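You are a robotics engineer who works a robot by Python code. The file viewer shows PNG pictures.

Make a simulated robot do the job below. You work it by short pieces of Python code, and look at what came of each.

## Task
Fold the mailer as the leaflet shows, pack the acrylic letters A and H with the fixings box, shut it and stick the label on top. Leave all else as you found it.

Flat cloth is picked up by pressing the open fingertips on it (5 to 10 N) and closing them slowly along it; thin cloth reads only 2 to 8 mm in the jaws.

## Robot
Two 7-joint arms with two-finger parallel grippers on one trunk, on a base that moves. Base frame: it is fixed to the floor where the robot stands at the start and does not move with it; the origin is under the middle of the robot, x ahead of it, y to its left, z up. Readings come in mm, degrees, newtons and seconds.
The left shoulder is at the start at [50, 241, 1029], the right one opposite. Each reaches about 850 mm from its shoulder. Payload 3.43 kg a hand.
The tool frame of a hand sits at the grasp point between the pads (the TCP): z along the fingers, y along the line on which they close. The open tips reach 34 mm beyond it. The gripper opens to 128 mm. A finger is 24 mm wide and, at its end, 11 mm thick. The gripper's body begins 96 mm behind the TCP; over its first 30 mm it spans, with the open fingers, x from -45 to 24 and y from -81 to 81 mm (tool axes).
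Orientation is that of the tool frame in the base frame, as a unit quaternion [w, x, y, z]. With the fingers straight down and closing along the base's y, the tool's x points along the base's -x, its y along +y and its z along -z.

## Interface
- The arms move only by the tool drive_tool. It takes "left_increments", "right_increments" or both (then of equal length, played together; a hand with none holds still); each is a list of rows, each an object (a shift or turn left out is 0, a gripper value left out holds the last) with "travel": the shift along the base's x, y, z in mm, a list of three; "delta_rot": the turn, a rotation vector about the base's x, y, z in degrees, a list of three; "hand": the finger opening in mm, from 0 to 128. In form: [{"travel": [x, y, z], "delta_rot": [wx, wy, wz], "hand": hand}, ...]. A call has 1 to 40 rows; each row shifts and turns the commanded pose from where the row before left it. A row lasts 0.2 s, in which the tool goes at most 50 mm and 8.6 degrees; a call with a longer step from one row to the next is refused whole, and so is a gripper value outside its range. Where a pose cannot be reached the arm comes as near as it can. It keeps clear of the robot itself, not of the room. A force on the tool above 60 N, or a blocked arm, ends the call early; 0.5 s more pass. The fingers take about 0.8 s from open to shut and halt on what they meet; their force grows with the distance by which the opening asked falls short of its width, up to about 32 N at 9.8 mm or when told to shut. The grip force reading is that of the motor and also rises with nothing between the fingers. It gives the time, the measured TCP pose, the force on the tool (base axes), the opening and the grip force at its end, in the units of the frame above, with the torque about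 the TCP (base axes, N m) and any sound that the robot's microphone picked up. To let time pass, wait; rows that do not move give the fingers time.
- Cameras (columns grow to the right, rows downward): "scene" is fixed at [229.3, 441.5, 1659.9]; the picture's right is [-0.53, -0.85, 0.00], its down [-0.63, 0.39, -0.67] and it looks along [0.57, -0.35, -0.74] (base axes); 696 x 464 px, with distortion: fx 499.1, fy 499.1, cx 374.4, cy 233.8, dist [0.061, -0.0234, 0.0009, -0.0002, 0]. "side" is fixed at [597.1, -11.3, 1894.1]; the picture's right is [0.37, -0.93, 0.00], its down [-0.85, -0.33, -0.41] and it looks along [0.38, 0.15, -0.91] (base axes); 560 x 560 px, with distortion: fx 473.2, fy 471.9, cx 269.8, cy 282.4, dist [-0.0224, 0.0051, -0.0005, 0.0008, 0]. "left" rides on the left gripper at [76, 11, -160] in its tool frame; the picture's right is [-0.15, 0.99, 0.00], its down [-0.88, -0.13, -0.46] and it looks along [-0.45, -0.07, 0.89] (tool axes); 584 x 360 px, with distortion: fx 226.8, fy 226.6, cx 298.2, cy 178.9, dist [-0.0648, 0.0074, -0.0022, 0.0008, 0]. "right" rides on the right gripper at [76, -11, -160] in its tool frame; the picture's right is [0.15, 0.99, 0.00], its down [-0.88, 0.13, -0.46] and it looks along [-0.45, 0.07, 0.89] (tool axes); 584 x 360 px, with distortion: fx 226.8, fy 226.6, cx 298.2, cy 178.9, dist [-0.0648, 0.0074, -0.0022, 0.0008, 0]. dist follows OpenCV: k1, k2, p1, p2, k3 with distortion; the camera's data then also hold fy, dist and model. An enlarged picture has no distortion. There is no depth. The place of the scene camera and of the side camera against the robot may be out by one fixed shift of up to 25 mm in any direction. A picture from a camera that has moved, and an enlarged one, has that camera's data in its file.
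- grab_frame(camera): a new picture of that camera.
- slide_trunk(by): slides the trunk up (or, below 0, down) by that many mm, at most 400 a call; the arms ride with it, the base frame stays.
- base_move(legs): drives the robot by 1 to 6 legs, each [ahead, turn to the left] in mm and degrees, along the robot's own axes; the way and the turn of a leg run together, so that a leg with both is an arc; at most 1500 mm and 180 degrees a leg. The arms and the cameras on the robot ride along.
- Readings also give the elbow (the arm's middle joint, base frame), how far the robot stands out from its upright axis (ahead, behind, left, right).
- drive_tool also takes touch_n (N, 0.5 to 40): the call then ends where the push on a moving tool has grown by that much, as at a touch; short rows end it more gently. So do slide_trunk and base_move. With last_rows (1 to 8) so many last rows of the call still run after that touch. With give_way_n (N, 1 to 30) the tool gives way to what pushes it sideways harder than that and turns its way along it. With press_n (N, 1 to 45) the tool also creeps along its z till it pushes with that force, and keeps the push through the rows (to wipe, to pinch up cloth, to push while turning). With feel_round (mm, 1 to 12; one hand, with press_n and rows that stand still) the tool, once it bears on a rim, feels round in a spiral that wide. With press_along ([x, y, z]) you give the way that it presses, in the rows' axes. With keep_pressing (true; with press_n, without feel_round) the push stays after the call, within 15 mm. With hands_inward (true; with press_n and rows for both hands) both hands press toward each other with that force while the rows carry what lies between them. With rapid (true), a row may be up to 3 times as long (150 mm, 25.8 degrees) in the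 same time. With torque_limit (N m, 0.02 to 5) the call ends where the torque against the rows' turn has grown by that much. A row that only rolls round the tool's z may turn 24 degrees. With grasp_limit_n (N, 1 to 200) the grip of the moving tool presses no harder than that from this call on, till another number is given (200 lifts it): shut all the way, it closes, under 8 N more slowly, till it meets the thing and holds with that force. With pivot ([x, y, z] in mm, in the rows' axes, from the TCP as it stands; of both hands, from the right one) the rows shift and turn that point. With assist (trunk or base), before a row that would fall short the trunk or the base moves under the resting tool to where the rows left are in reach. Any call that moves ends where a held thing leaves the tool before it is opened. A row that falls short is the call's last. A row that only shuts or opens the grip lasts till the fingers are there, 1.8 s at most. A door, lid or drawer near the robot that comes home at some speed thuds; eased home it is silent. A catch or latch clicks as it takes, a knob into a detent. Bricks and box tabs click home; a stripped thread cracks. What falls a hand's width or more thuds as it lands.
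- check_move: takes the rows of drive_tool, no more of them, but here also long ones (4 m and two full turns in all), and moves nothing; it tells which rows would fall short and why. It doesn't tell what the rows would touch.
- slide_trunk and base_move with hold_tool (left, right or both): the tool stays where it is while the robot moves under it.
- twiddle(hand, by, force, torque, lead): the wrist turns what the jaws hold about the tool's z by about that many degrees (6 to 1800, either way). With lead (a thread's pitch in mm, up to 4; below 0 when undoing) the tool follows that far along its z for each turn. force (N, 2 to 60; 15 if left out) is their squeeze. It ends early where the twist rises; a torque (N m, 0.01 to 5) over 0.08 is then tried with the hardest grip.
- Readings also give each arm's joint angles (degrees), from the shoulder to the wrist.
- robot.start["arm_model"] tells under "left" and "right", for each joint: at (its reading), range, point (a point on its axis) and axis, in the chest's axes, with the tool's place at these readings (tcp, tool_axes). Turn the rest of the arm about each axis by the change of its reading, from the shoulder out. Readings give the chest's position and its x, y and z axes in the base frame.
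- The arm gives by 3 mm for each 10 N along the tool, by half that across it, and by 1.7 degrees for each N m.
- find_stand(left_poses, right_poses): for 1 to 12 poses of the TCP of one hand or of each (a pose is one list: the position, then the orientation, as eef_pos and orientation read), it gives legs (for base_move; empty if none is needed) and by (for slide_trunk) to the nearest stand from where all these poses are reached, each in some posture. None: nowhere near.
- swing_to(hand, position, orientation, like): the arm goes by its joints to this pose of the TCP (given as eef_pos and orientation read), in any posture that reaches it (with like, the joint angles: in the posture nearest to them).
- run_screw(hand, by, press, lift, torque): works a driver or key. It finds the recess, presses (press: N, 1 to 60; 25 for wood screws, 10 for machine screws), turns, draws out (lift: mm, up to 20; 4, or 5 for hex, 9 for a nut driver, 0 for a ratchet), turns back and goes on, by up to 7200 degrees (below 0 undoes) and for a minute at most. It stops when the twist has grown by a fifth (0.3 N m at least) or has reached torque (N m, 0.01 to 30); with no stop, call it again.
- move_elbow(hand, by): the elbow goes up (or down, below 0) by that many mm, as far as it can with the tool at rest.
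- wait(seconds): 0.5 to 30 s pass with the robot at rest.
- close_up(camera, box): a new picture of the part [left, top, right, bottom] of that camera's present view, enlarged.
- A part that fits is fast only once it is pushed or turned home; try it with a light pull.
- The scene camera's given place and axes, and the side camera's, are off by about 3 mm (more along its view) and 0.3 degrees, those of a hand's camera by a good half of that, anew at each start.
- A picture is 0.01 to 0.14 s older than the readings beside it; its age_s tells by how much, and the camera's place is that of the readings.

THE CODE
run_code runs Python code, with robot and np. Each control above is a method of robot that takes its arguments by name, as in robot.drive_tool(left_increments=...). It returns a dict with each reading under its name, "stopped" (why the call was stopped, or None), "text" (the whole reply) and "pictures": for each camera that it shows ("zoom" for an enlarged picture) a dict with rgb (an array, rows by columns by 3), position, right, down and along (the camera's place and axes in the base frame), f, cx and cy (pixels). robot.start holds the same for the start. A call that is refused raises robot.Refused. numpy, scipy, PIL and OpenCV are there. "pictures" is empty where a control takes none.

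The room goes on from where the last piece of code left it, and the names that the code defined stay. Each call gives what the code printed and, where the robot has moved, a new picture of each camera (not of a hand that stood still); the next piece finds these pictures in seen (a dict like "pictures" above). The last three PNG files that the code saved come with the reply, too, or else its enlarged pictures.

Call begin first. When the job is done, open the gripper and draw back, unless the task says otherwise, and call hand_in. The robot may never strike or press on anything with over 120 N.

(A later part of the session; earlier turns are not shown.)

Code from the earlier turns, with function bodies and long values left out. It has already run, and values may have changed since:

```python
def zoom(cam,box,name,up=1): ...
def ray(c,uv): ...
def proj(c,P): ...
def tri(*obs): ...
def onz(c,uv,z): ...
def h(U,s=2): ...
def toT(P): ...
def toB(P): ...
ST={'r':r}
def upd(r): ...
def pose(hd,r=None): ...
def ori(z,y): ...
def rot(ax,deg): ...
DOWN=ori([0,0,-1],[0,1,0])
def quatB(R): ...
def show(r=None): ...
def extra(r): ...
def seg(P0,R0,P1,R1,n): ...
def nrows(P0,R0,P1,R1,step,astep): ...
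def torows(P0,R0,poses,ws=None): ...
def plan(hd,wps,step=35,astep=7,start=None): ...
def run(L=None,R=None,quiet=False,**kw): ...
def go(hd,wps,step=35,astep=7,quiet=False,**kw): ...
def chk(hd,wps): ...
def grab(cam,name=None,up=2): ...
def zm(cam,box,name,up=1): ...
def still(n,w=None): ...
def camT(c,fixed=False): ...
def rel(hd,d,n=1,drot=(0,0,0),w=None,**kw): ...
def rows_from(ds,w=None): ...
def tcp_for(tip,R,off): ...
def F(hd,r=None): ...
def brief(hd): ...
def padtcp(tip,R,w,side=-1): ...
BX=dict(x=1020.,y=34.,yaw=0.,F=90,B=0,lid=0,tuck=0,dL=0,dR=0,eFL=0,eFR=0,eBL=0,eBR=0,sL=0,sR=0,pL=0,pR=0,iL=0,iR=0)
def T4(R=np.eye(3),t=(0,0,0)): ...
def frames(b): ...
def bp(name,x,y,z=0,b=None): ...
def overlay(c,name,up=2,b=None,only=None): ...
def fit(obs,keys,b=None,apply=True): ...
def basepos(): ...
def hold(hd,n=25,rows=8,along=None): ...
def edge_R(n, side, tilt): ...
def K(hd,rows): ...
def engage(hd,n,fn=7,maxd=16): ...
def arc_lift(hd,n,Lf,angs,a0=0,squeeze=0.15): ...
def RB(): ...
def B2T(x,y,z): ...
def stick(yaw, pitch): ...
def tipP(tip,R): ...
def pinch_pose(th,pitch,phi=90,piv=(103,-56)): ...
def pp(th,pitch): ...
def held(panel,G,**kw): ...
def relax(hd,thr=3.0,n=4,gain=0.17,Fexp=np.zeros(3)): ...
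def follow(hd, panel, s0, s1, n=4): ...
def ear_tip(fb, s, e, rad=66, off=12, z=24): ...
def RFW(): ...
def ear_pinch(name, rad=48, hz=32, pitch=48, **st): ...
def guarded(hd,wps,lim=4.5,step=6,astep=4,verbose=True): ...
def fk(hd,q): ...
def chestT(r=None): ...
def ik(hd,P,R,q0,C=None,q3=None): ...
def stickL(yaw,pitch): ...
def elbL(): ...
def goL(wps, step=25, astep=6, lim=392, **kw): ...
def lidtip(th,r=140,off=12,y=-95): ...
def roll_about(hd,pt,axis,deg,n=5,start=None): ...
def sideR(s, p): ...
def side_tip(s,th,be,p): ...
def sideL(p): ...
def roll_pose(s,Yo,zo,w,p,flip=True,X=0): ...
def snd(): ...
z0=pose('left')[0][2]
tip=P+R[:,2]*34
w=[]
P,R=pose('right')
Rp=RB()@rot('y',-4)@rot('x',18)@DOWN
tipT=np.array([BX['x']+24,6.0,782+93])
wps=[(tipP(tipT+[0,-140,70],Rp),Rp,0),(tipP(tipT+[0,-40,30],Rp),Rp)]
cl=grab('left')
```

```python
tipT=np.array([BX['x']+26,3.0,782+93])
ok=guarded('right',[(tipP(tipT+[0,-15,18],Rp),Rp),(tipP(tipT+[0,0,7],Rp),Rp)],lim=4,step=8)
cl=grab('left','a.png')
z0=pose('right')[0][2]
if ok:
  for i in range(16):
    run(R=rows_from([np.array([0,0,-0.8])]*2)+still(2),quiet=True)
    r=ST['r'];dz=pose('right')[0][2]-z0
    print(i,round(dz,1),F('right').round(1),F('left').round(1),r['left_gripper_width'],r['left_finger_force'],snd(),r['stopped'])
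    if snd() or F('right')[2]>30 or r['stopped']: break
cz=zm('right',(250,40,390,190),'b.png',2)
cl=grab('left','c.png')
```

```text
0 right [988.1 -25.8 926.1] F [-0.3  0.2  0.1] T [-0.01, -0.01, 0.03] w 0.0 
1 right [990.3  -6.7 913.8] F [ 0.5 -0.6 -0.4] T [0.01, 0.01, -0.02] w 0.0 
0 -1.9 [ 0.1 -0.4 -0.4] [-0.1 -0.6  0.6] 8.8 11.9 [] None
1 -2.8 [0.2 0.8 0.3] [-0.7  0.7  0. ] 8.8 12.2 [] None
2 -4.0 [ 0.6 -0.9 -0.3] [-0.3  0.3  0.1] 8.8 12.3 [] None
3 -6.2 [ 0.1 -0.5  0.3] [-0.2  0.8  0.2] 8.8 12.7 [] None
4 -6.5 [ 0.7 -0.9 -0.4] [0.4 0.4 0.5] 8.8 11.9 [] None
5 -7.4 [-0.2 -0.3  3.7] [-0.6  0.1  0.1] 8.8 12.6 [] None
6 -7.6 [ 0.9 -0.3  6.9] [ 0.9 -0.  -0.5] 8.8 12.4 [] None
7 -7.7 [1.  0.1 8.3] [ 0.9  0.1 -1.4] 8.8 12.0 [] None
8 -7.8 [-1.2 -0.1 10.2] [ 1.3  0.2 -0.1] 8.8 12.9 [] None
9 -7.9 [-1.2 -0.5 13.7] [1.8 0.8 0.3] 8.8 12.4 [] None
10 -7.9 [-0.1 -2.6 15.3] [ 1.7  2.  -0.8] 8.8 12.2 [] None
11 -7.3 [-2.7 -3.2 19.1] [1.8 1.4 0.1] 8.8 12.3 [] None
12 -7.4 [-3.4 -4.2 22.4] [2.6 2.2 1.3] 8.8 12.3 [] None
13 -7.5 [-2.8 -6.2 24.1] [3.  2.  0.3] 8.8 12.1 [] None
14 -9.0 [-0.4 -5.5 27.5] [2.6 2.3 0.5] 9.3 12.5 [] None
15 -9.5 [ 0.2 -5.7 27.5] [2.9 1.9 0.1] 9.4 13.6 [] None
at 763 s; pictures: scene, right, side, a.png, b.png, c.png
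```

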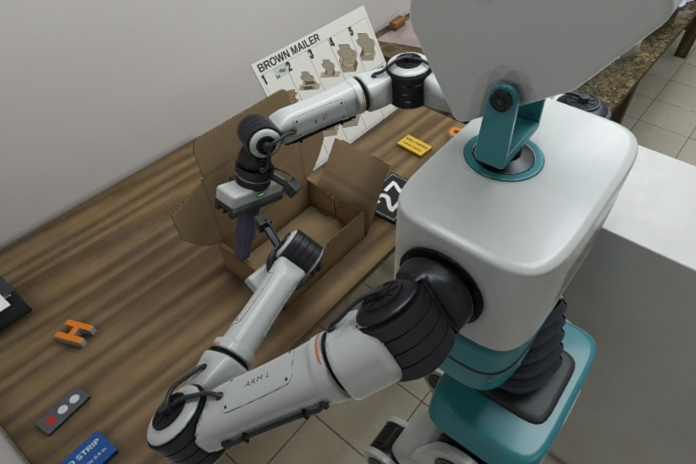

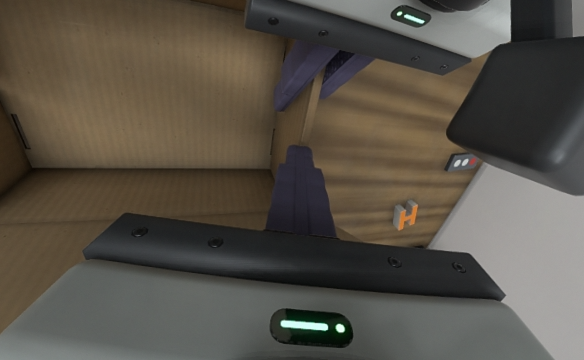

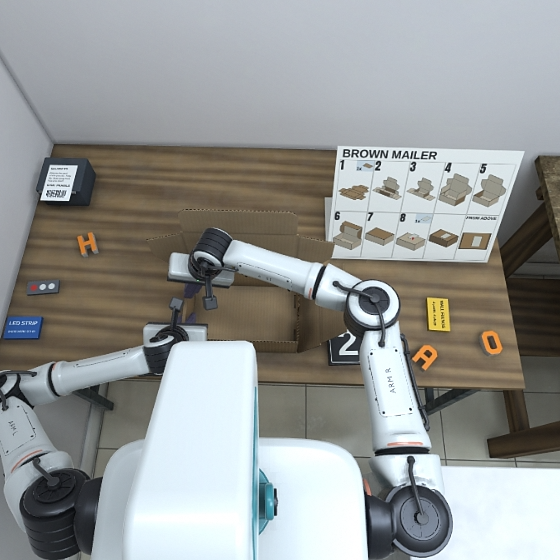

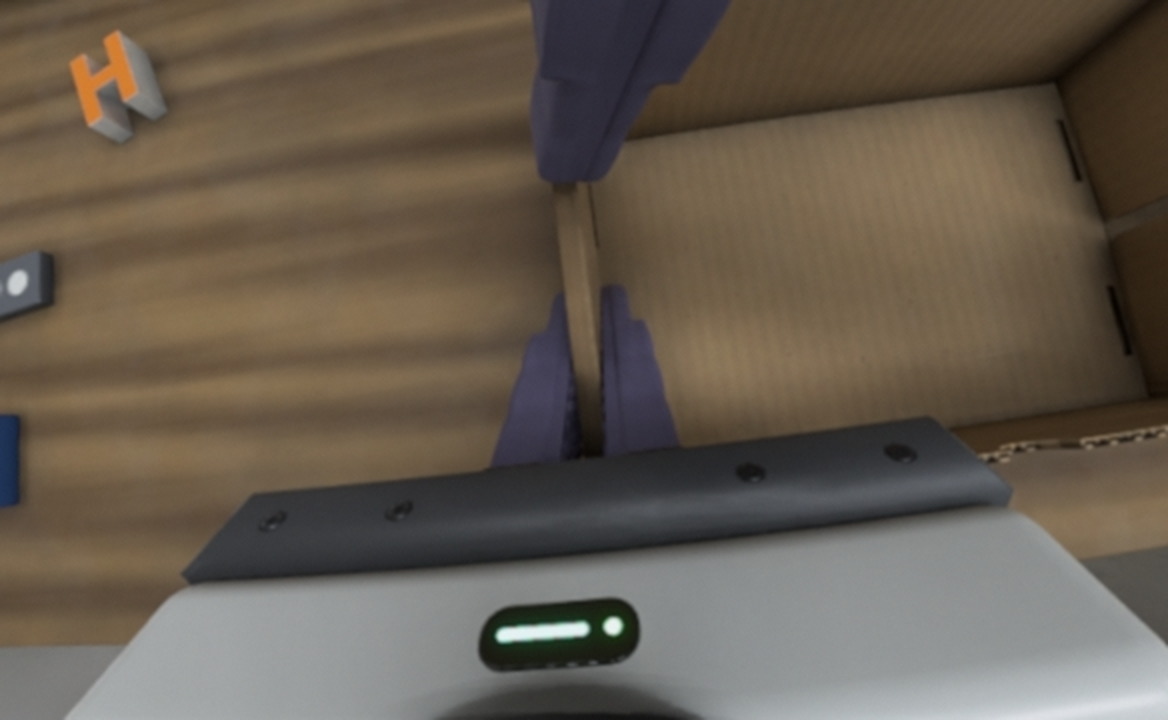

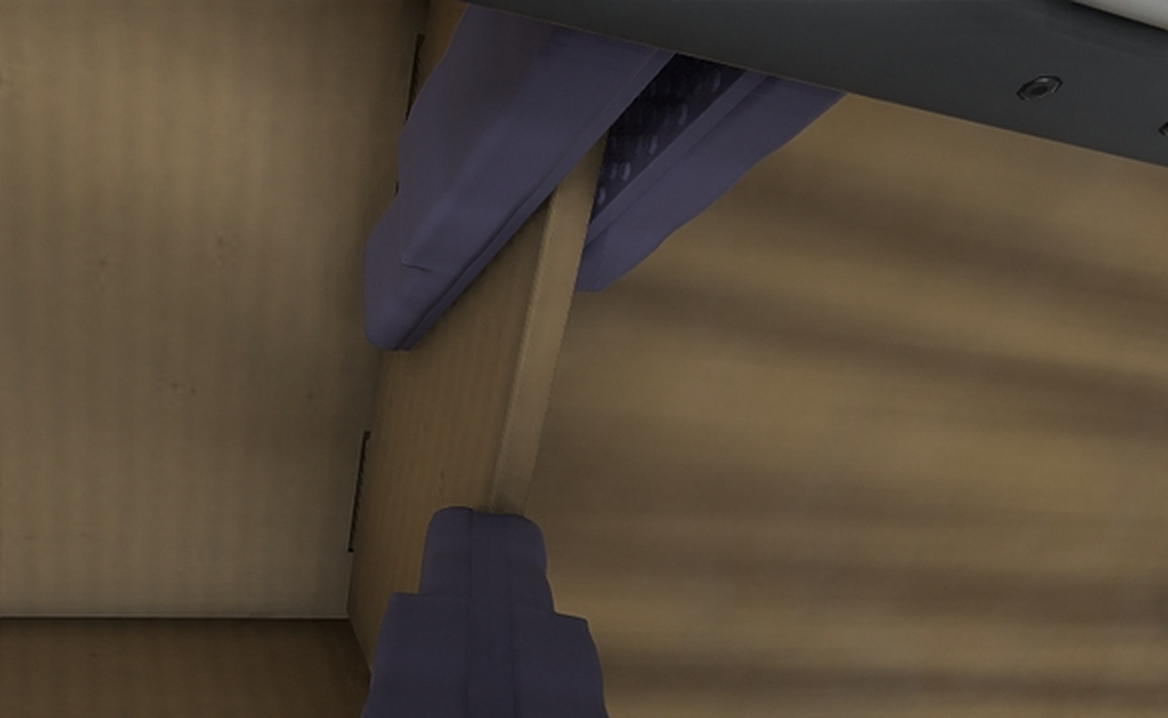

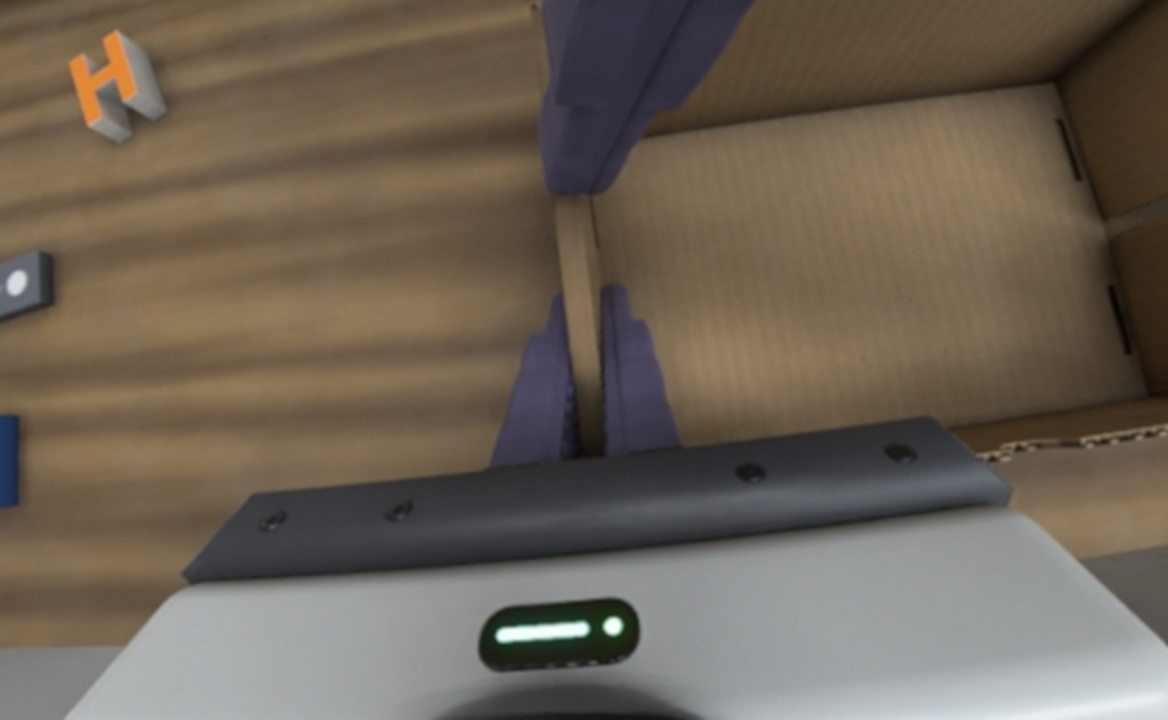

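```python
for i in range(6):
    run(R=rows_from([np.array([0,-0.1,-0.7])]*2)+still(2),quiet=True)
    r=ST['r'];dz=pose('right')[0][2]-z0
    print(i,round(dz,1),F('right').round(1),F('left').round(1),r['left_gripper_width'],r['left_finger_force'],snd(),r['stopped'])
    if snd() or F('right')[2]>38 or r['stopped']: break
cz=zm('right',(255,115,305,180),'b.png',2)
print([k for k in ST['r'] if not k.startswith(('left','right'))])
```

```text
0 -9.6 [-2.6 -6.8 29.5] [4.  2.3 0.4] 9.3 13.8 ['heard: click, click'] None
['stopped', 'text', 't', 'trunk travel left (down, up)', 'robot x, y, heading', 'stands out', 'chest position', 'chest axes', 'heard', 'pictures']
at 765 s; pictures: scene, side, b.png
```

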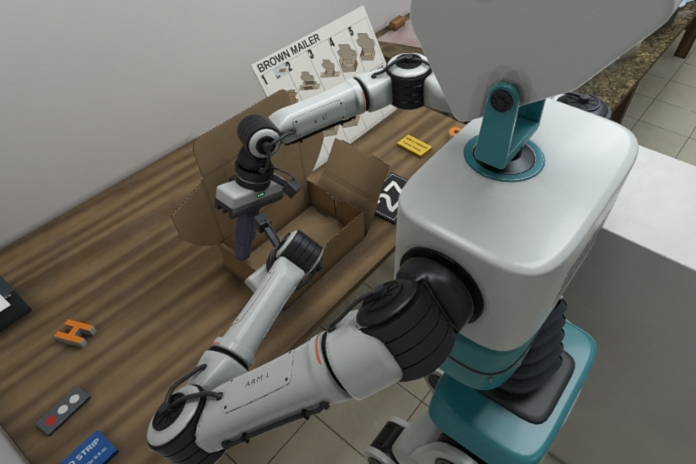

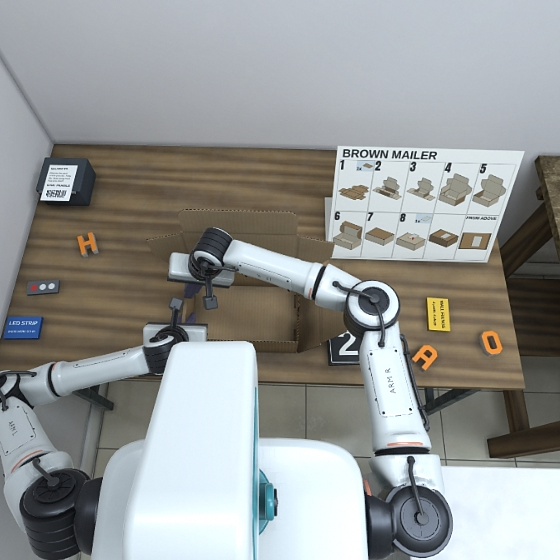

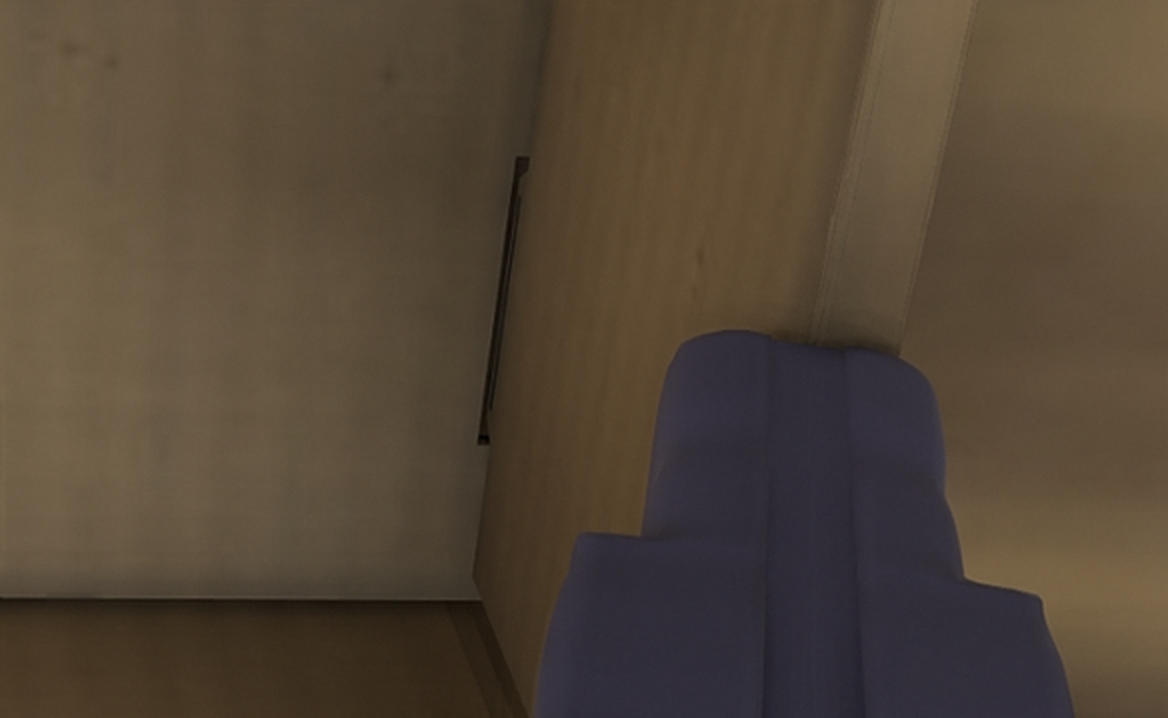

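```python
run(R=rows_from([np.array([-0.4,-0.8,0.8])])+still(2),quiet=True);brief('right')
run(L=still(1,14)+still(5),quiet=True);brief('right');brief('left');print(snd())
run(R=rows_from([np.array([0,-0.3,3.0])]*5)+still(2),quiet=True);brief('right');print(snd())
run(L=still(1,40)+still(4),quiet=True,grasp_limit_n=200);brief('left');print(snd())
rel('right',[0,-50,25],3,quiet=True);print(snd())
cz=zm('right',(250,40,390,190),'b.png',2)
cl=grab('left','c.png')
```

```text
right [990.2  -8.2 904.2] F [-3.7 -5.2 26.6] T [0.18, 0.39, 0.07] w 0.0 
right [989.9  -6.1 902.7] F [-1.1 -2.5 25.3] T [0.23, 0.3, 0.03] w 0.0 
left [938.3   8.3 832.9] F [0.9 0.3 0.5] T [-0.02, 0.02, 0.03] w 14.2 
[]
right [987.6  -9.4 904.1] F [ 0.1 -0.4 -0.9] T [0.02, 0.0, 0.0] w 0.0 
[]
left [939.6   8.1 831.6] F [ 0.   0.3 -0.1] T [-0.03, 0.03, 0.03] w 40.4 
[]
[]
at 772 s; pictures: scene, right, left, side, b.png, c.png
```

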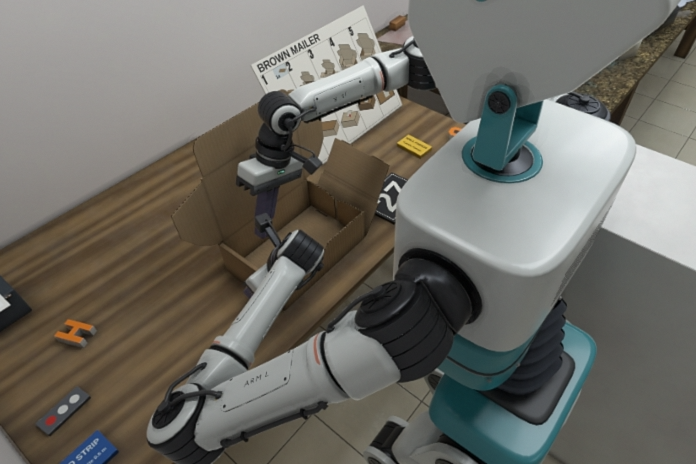

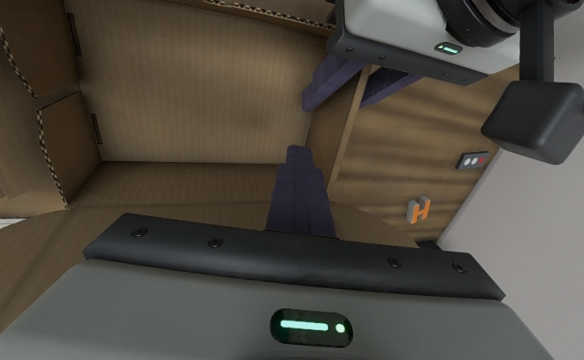

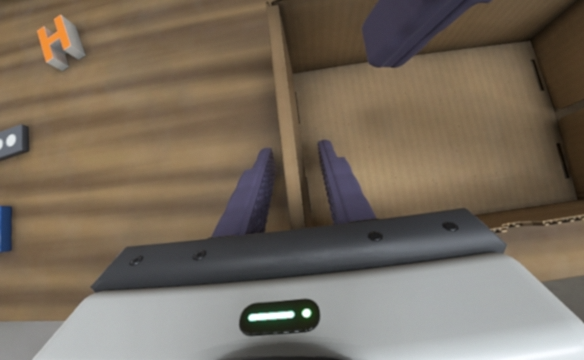

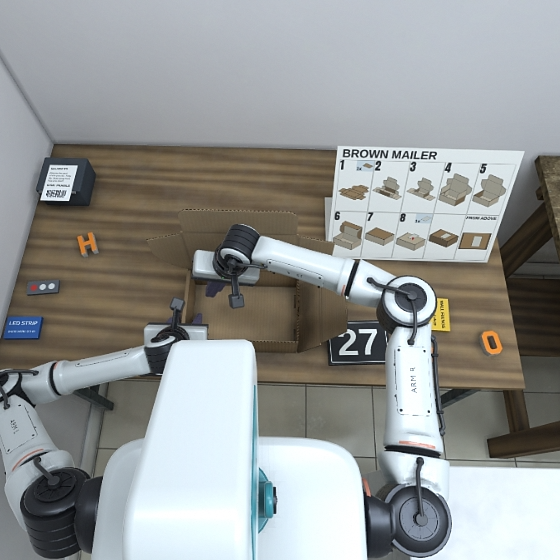

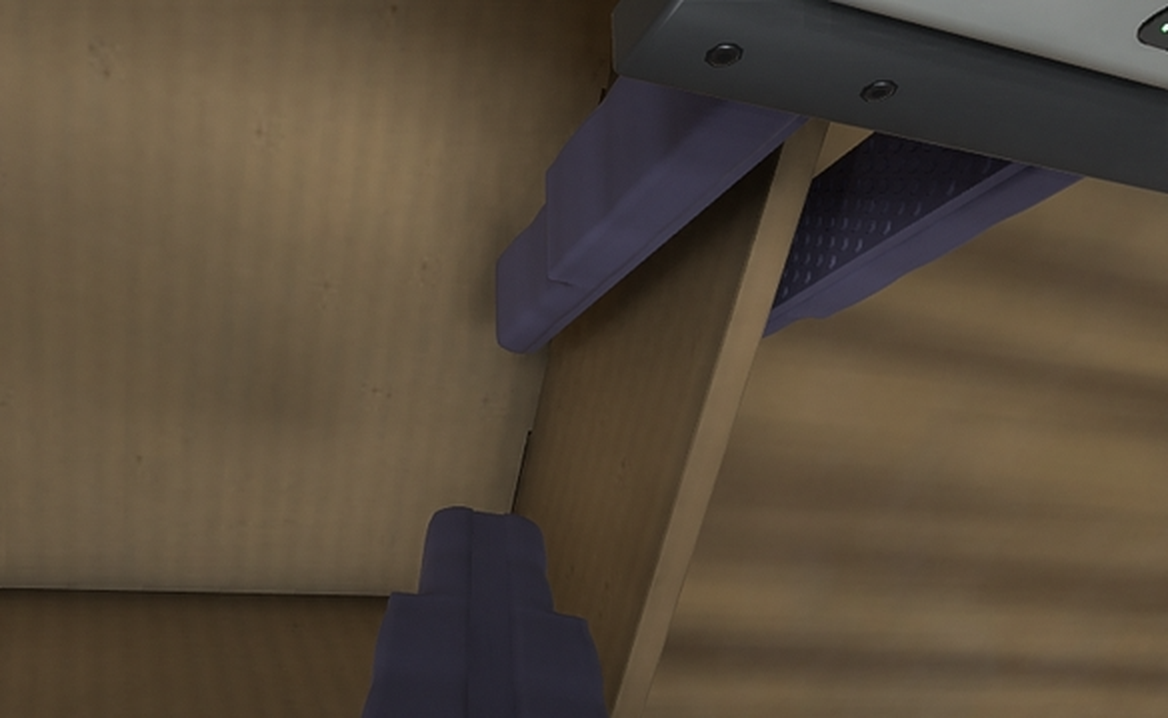

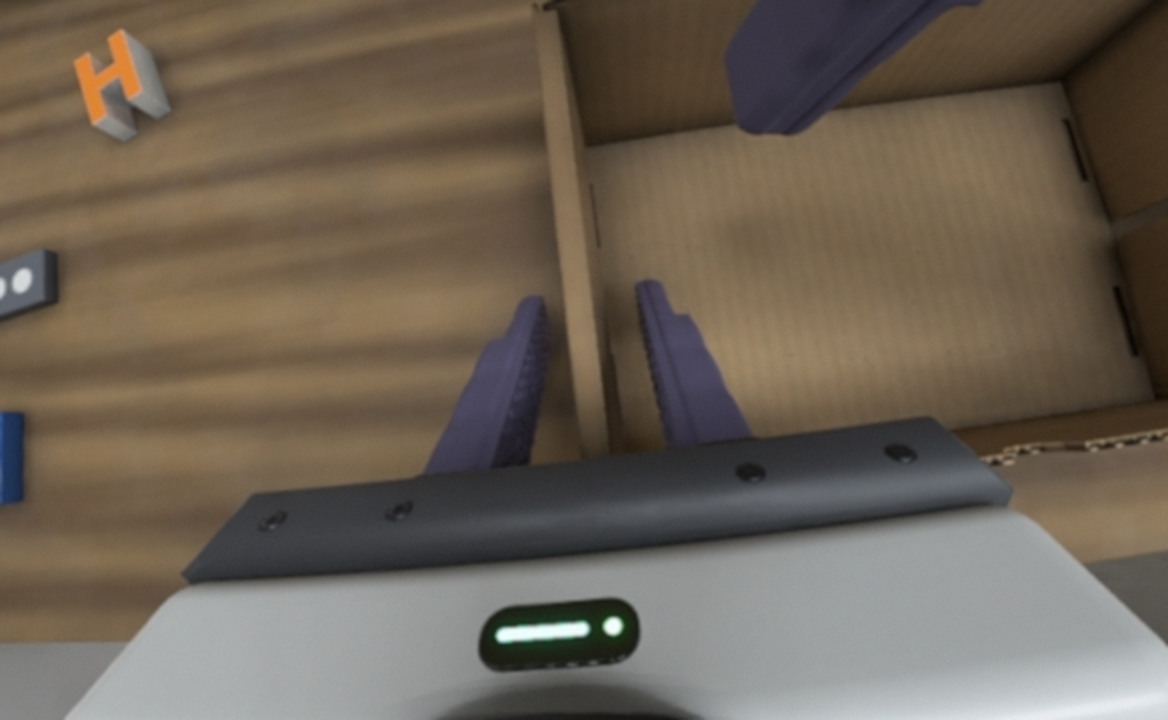

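```python
BX.update(sL=90,pL=90,iL=90,B=89.5,eBL=90,eFL=90)
fit([(cl,h((1067,118)),'base',(64,-126,1)),(cl,h((1084,180)),'base',(29,-126,1)),(cl,h((1117,287)),'base',(-29,-126,1)),(cl,h((1135,356)),'base',(-64,-126,1)),(cl,h((592,184)),'base',(64,124,1)),(cl,h((599,247)),'base',(29,124,1))],['x','y','yaw'])
run(L=still(1,0)+still(6),quiet=True,grasp_limit_n=8);brief('left');relax('left',1.5)
run(L=rows_from([np.array([0,0,-1.3])])+still(2),quiet=True);brief('left')
P,R=pose('right')
Rv=RB()@DOWN
def sideRf(p): return sideR(-1,p)@rot('z',180)
wps=[(P+[-20,-60,90],R),(B2T(-40,-230,270),Rv),(B2T(-40,-290,270),rot('z',-90)@Rv),(B2T(-30,-300,260),rot('z',-179)@Rv),(tipP(B2T(-14,-262,150),sideRf(68)),sideRf(68))]
chk('right',wps)
go('right',wps,step=30,quiet=True);show()
cr=grab('right');overlay(cr,'a.png',2)
```

```text
{'x': 969.4, 'y': -118.5, 'yaw': -0.1} res [0.9 0.8 0.7 1.3 0.6 0.3]
left [938.5   8.7 830.9] F [-0.6 -0.6  0. ] T [-0.1, 0.02, -0.03] w 9.6 
left [938.5   8.7 830.9] F [-0.6 -0.6  0. ] T [-0.1, 0.02, -0.03] w 9.6 
left [939.    8.9 830.9] F [-1.1 -0.4  2. ] T [-0.13, -0.01, -0.09] w 9.6 
every row is in reach
t 786.9 stopped: None
  left P [938.4   7.8 830.2] z [ 0.57  0.   -0.82] y [-0.   -1.   -0.01] F [ 0.6 -0.5  3.6] w 9.6 gf 13.4 elb [ 715.  297. 1007.] q [  49   44  -75  127 -156   87   76]
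  right P [ 957.7 -390.8  964.2] z [ 0.    0.37 -0.93] y [ 0.   -0.93 -0.37] F [-0.2 -0.7  0. ] w 0.0 gf 24.5 elb [ 710. -651. 1201.] q [ 106   61 -107  100  -65   73   36]
  >> right joints allow a turn about the tool's z of: [140.0, -210.0]
at 787 s; pictures: scene, right, left, side, a.png
```

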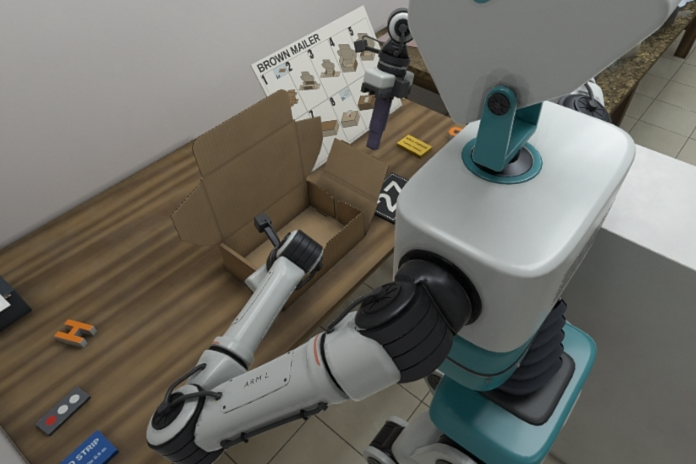

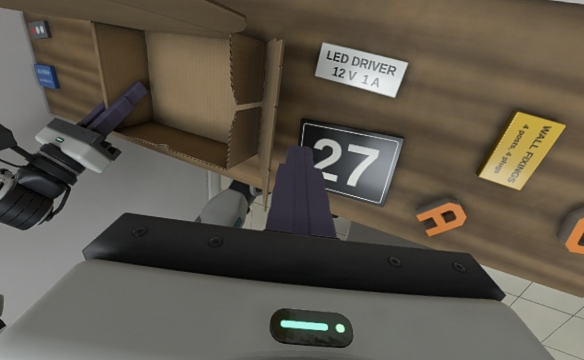

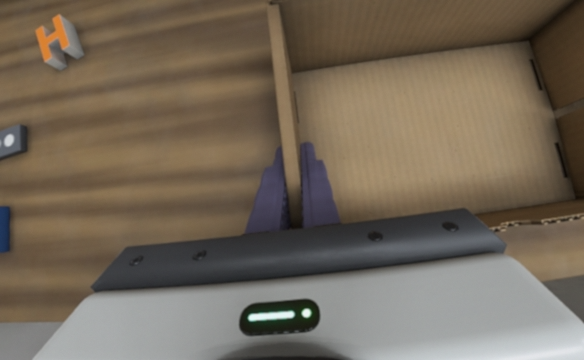

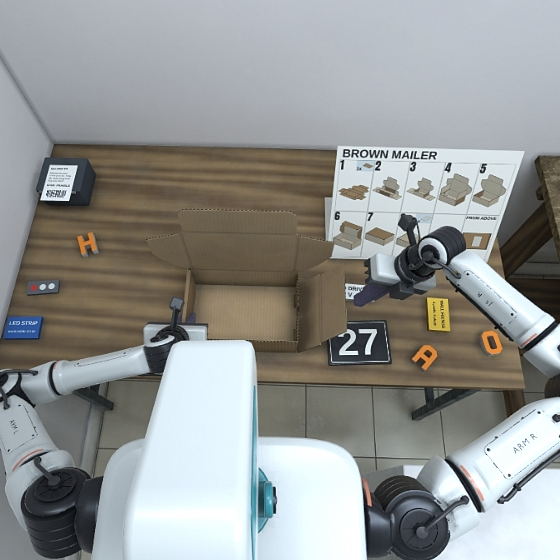

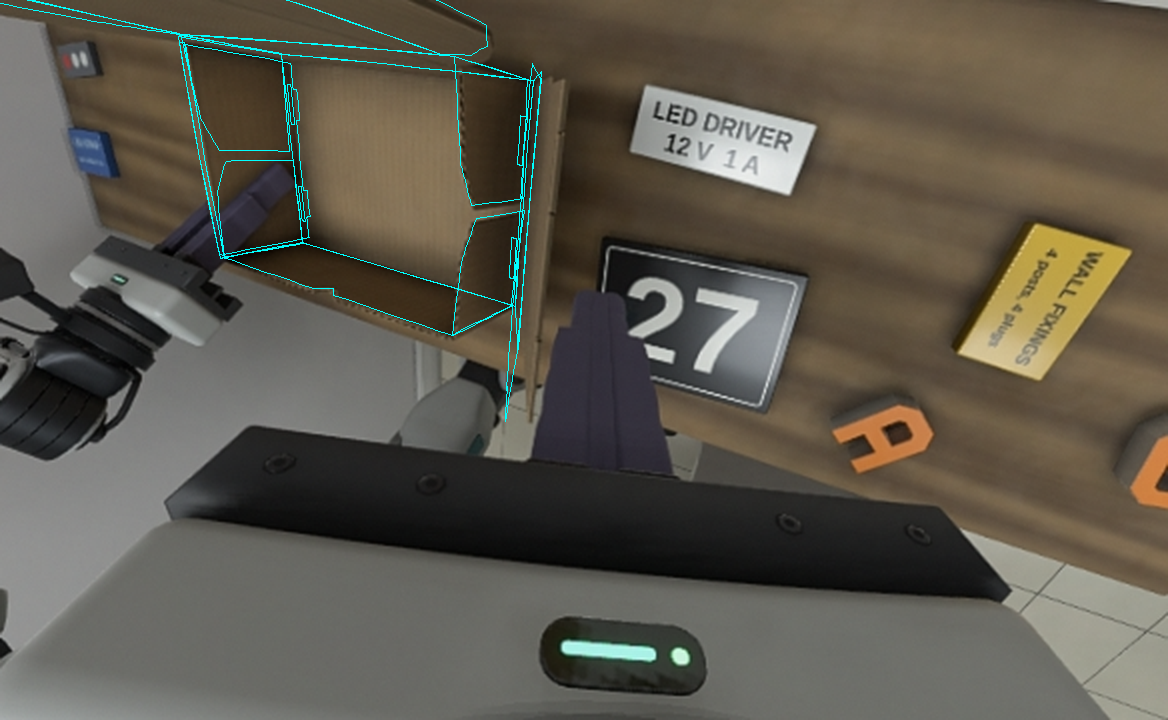

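```python
BX.update(x=967.5,y=-121,yaw=-0.1,sR=55)
dX=np.array([-16,0,0])
w=[]
for th,be,p in [(48,4,68),(55,10,68),(63,16,70),(72,19,70),(81,20,70),(88,22,70),(91,26,70)]:
    R=sideRf(p);w.append((tipP(side_tip(-1,th,be,p)+dX,R),R))
ok=guarded('right',w,lim=5,step=8);brief('left')
cr=grab('right','a.png')
if ok:
    w=[roll_pose(-1,*a,X=-18) for a in [(141,137,32,70),(144,126,54,70),(145,108,68,70),(145,90,72,70),(145,74,72,70)]]
    ok=guarded('right',w,lim=6,step=6);brief('left')
c1=zm('scene',(250,140,400,280),'b.png',1)
```

```text
0 right [ 949.3 -382.1  917.4] F [-0.8 -0.1  1.3] T [0.05, -0.03, 0.0] w 0.0 
1 right [ 952.6 -357.4  935.1] F [-0.   0.5 -0.2] T [-0.0, -0.04, 0.02] w 0.0 
2 right [ 951.5 -328.2  949.9] F [ 0.7 -0.1 -0.2] T [-0.01, -0.02, 0.0] w 0.0 
3 right [ 950.6 -304.4  958.3] F [ 0.8 -1.   0.4] T [-0.06, -0.04, 0.0] w 0.0 
4 right [ 951.9 -278.9  962.9] F [-0.1 -0.5 -0.6] T [-0.01, -0.01, 0.04] w 0.0 
5 right [ 950.2 -262.   964.2] F [-0.4 -1.9 -1.7] T [-0.06, 0.01, 0.0] w 0.0 
6 right [ 952.4 -247.6  961. ] F [-0.4 -1.2 -0.6] T [-0.08, -0.01, 0.0] w 0.0 
left [938.5   8.3 830.2] F [-0.2  1.6  3.5] T [-0.22, 0.06, 0.05] w 9.6 
0 right [ 948.6 -258.5  958.2] F [-0.1 -0.6  2.3] T [0.1, 0.02, 0.02] w 32.1 
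1 right [ 949.2 -252.5  946.1] F [-0.1 -2.8  0. ] T [-0.0, 0.02, -0.04] w 53.6 
2 right [ 950.  -244.3  935.6] F [-2.1 -1.2  0.5] T [0.06, 0.04, 0.11] w 67.6 
3 right [ 950.9 -244.4  918.8] F [-0.5  0.3  2. ] T [0.15, -0.02, 0.02] w 72.1 
4 right [ 947.3 -244.   900.5] F [0.9 0.2 2.8] T [0.13, -0.03, -0.04] w 72.0 
left [938.5   8.2 830.1] F [0.5 0.8 3.8] T [-0.07, 0.08, 0.03] w 9.6
at 802 s; pictures: scene, right, side, a.png, b.png
```

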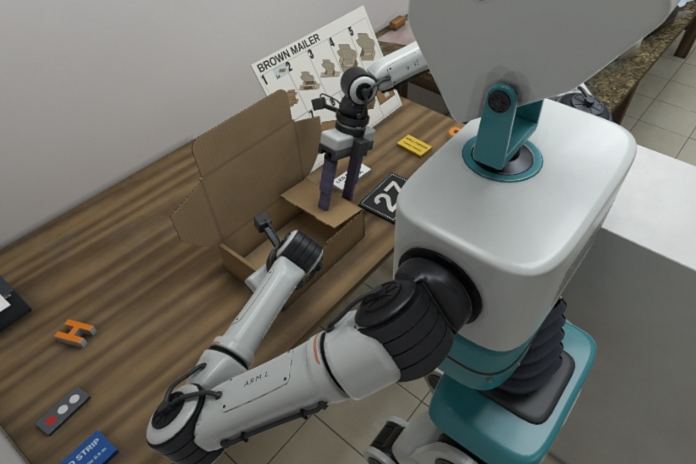

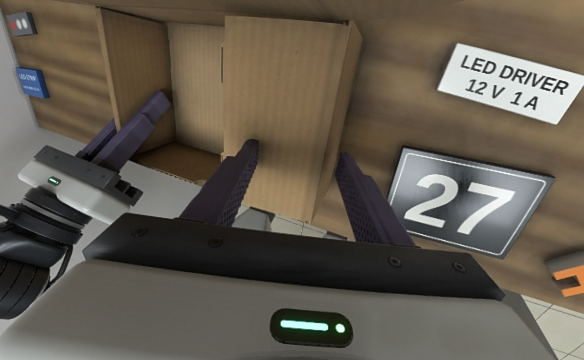

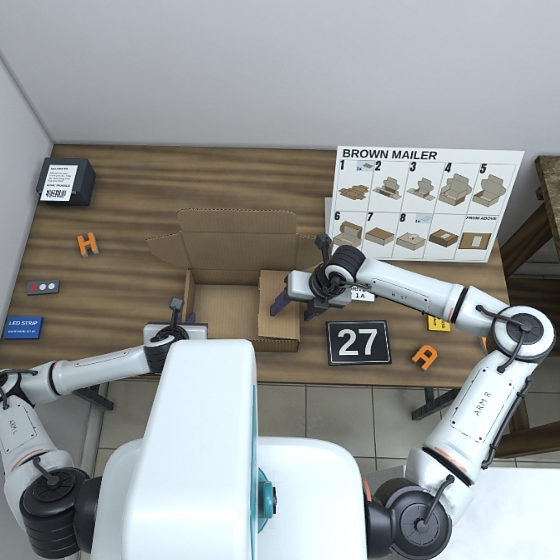

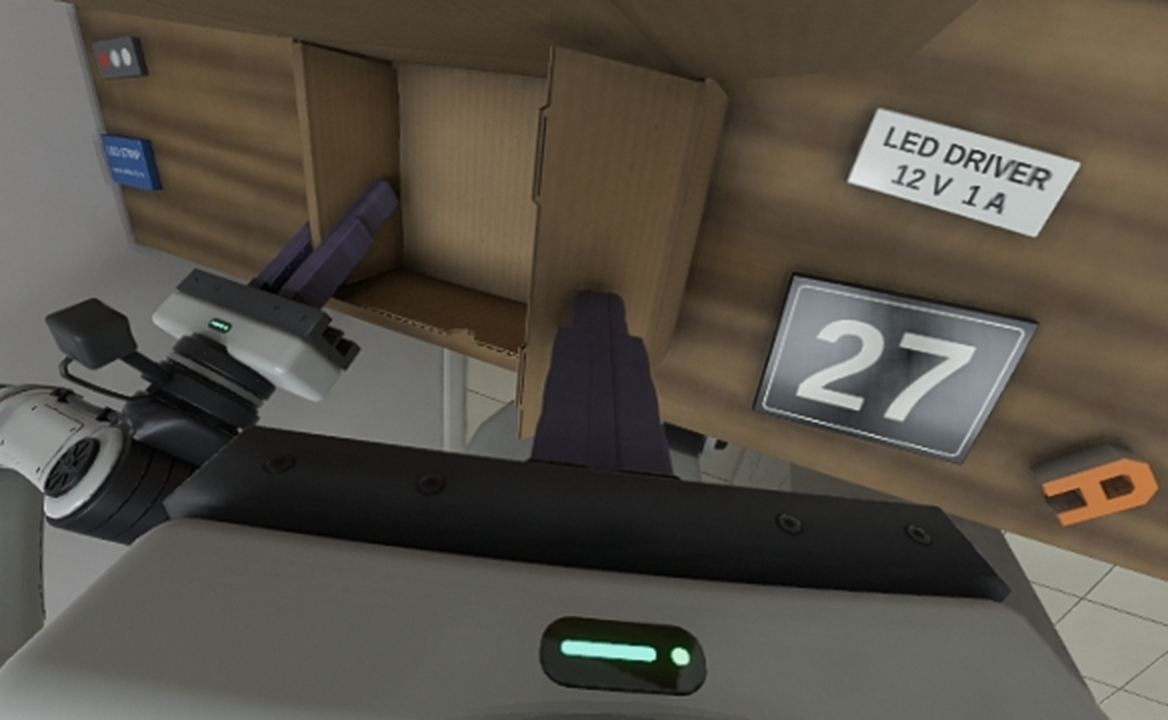

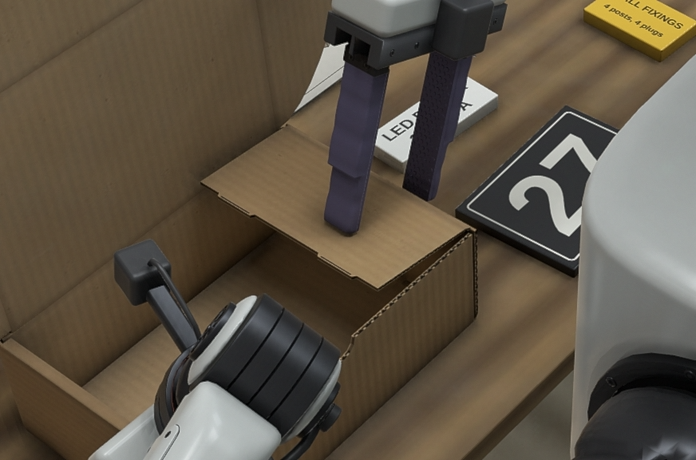

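```python
for a in [(139,68,66,73),(137.5,58,63,78),(137.5,50,59,83),(137.5,42,49,88),(137,32,37,90),(136.5,24,27,90),(136,20,20,90),(135.5,19,14,90)]:
    ok=guarded('right',[roll_pose(-1,*a,X=-18)],lim=8,step=5)
    print(snd(),ST['r']['right_finger_force'])
    if not ok: break
brief('left')
cz=zm('left',(490,20,584,200),'a.png',2)
c1=zm('scene',(330,185,390,245),'b.png',1)
```

```text
0 right [ 951.4 -237.6  891.1] F [-0.1  0.6  1.1] T [0.08, 0.0, -0.06] w 66.4 
[] 0.7
0 right [ 945.8 -233.4  878.4] F [0.4 0.5 1.6] T [0.12, -0.01, -0.01] w 62.5 
[] 0.4
0 right [ 949.6 -233.8  870. ] F [-1.7  1.1  1. ] T [0.07, 0.06, 0.02] w 58.8 
[] 0.9
0 right [ 950.8 -235.4  858.5] F [0.7 2.4 0.3] T [0.03, -0.02, 0.04] w 49.1 
[] 0.9
0 right [ 948.9 -240.   848.4] F [-0.5  1.2  0.6] T [0.06, 0.01, 0.0] w 37.3 
[] 0.8
0 right [ 949.8 -243.   843.2] F [-0.   2.9  5.9] T [0.17, 0.05, 0.02] w 28.5 
[] 2.8
0 right [ 948.8 -244.8  840.6] F [-2.2  6.6 17.6] T [0.5, -0.08, -0.03] w 25.8 
HALT at 0
[] 18.1
left [938.2   7.5 830.1] F [ 2.9 -1.1  2.7] T [-0.16, 0.12, 0.06] w 9.6
at 809 s; pictures: scene, right, side, a.png, b.png
```

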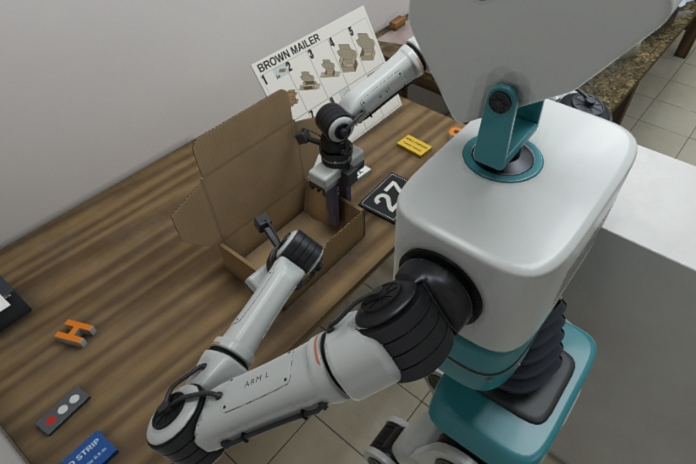

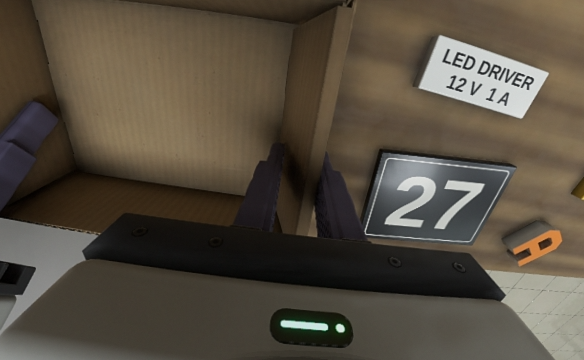

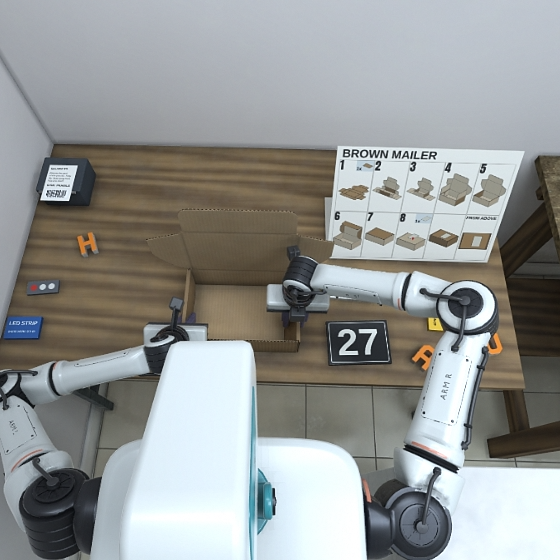

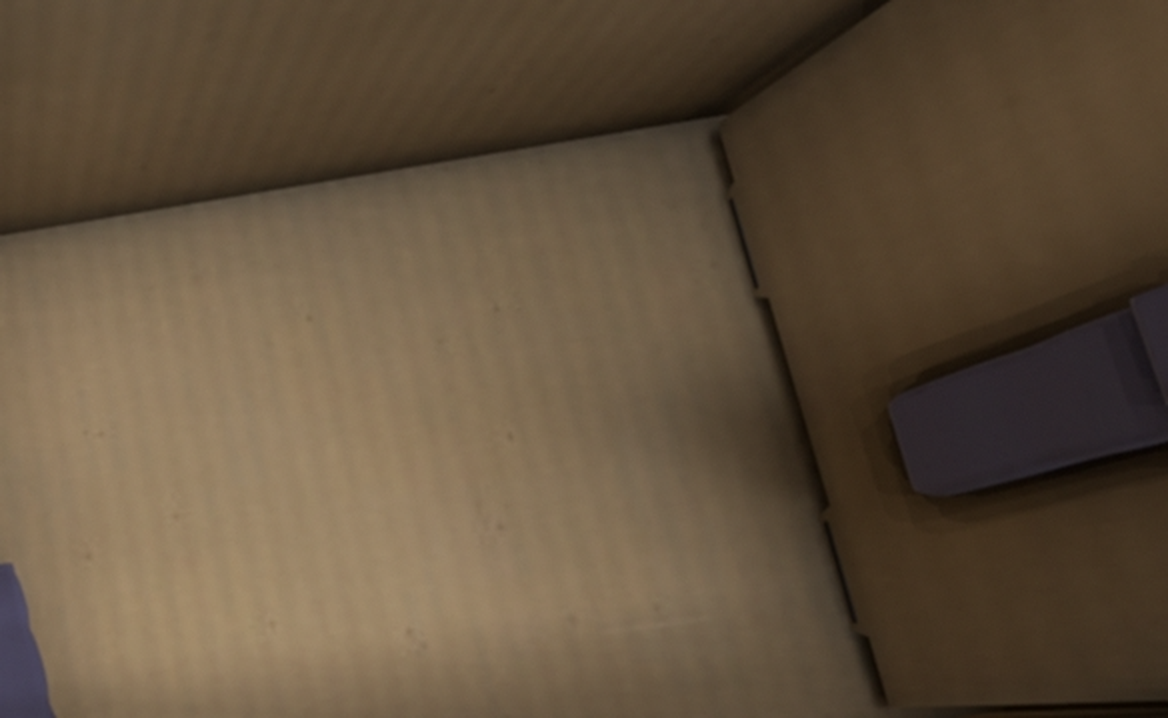

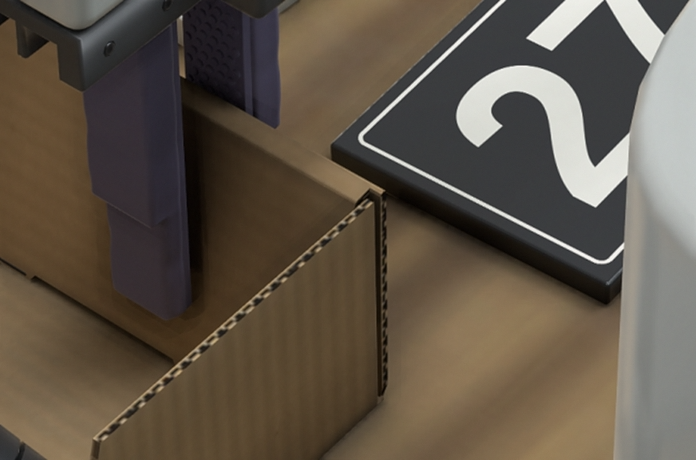

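```python
run(R=rows_from([np.array([-0.2,0.4,2.6])]*2)+still(3),quiet=True);brief('right');print(ST['r']['right_finger_force'])
wprev=ST['r']['right_gripper_width']
for w_ in (16,12,8,4,0):
    run(R=still(1,w_)+still(3),quiet=True);s=snd()
    f=F('right');print(w_,end=' ');brief('right');print('   gf',ST['r']['right_finger_force'],s,F('left').round(1))
    if s: break
    if np.linalg.norm(f)>2.5:
        run(R=rows_from([f*np.array([.15,.2,.3])])+still(2),quiet=True);s=snd();brief('right');print(s)
        if s: break
cz=zm('left',(490,20,584,200),'a.png',2)
c1=zm('scene',(330,185,390,245),'b.png',1)
```

```text
right [ 947.5 -245.3  841.4] F [0.4 4.5 5.8] T [0.58, -0.11, -0.04] w 25.7 
17.6
16 right [ 948.  -245.2  841.6] F [1.3 3.7 7.3] T [0.75, 0.11, -0.02] w 23.7 
   gf 25.4 [] [ 0.4 -3.6  2.9]
right [ 948.  -245.2  841.6] F [0.2 2.4 5.6] T [0.78, -0.02, 0.02] w 23.8 
[]
12 right [ 948.  -245.7  841.6] F [-1.3  0.5  4.2] T [0.87, -0.19, -0.05] w 22.5 
   gf 29.2 [] [-0.  -2.7  3.1]
right [ 947.9 -247.3  842.4] F [0.6 0.1 3.2] T [0.65, -0.08, -0.05] w 19.4 
[]
8 right [ 947.8 -247.4  842.5] F [-0.  -0.9  3.2] T [0.65, -0.09, 0.0] w 17.8 
   gf 29.7 [] [-0.1 -2.4  2.6]
right [ 946.8 -247.6  842.2] F [ 0.2 -1.3  3.3] T [0.44, -0.18, -0.2] w 16.1 
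[]
4 right [ 946.8 -247.9  842.2] F [ 0.3 -1.4  3.3] T [0.48, -0.03, -0.15] w 15.7 
   gf 22.5 [] [-1.3 -0.7  3.6]
right [ 946.  -248.6  842.3] F [ 2.4 -1.5  1.2] T [0.42, -0.07, -0.15] w 14.7 
[]
0 right [ 947.5 -249.4  843.3] F [ 0.6 -6.2  2.6] T [0.24, -0.02, -0.03] w 9.1 
   gf 23.6 [] [-1.1  3.8  3.3]
right [ 948.  -249.5  843.7] F [ 1.4 -1.4 -1.8] T [0.13, -0.03, 0.0] w 9.1 
[]
at 820 s; pictures: scene, right, side, a.png, b.png
```

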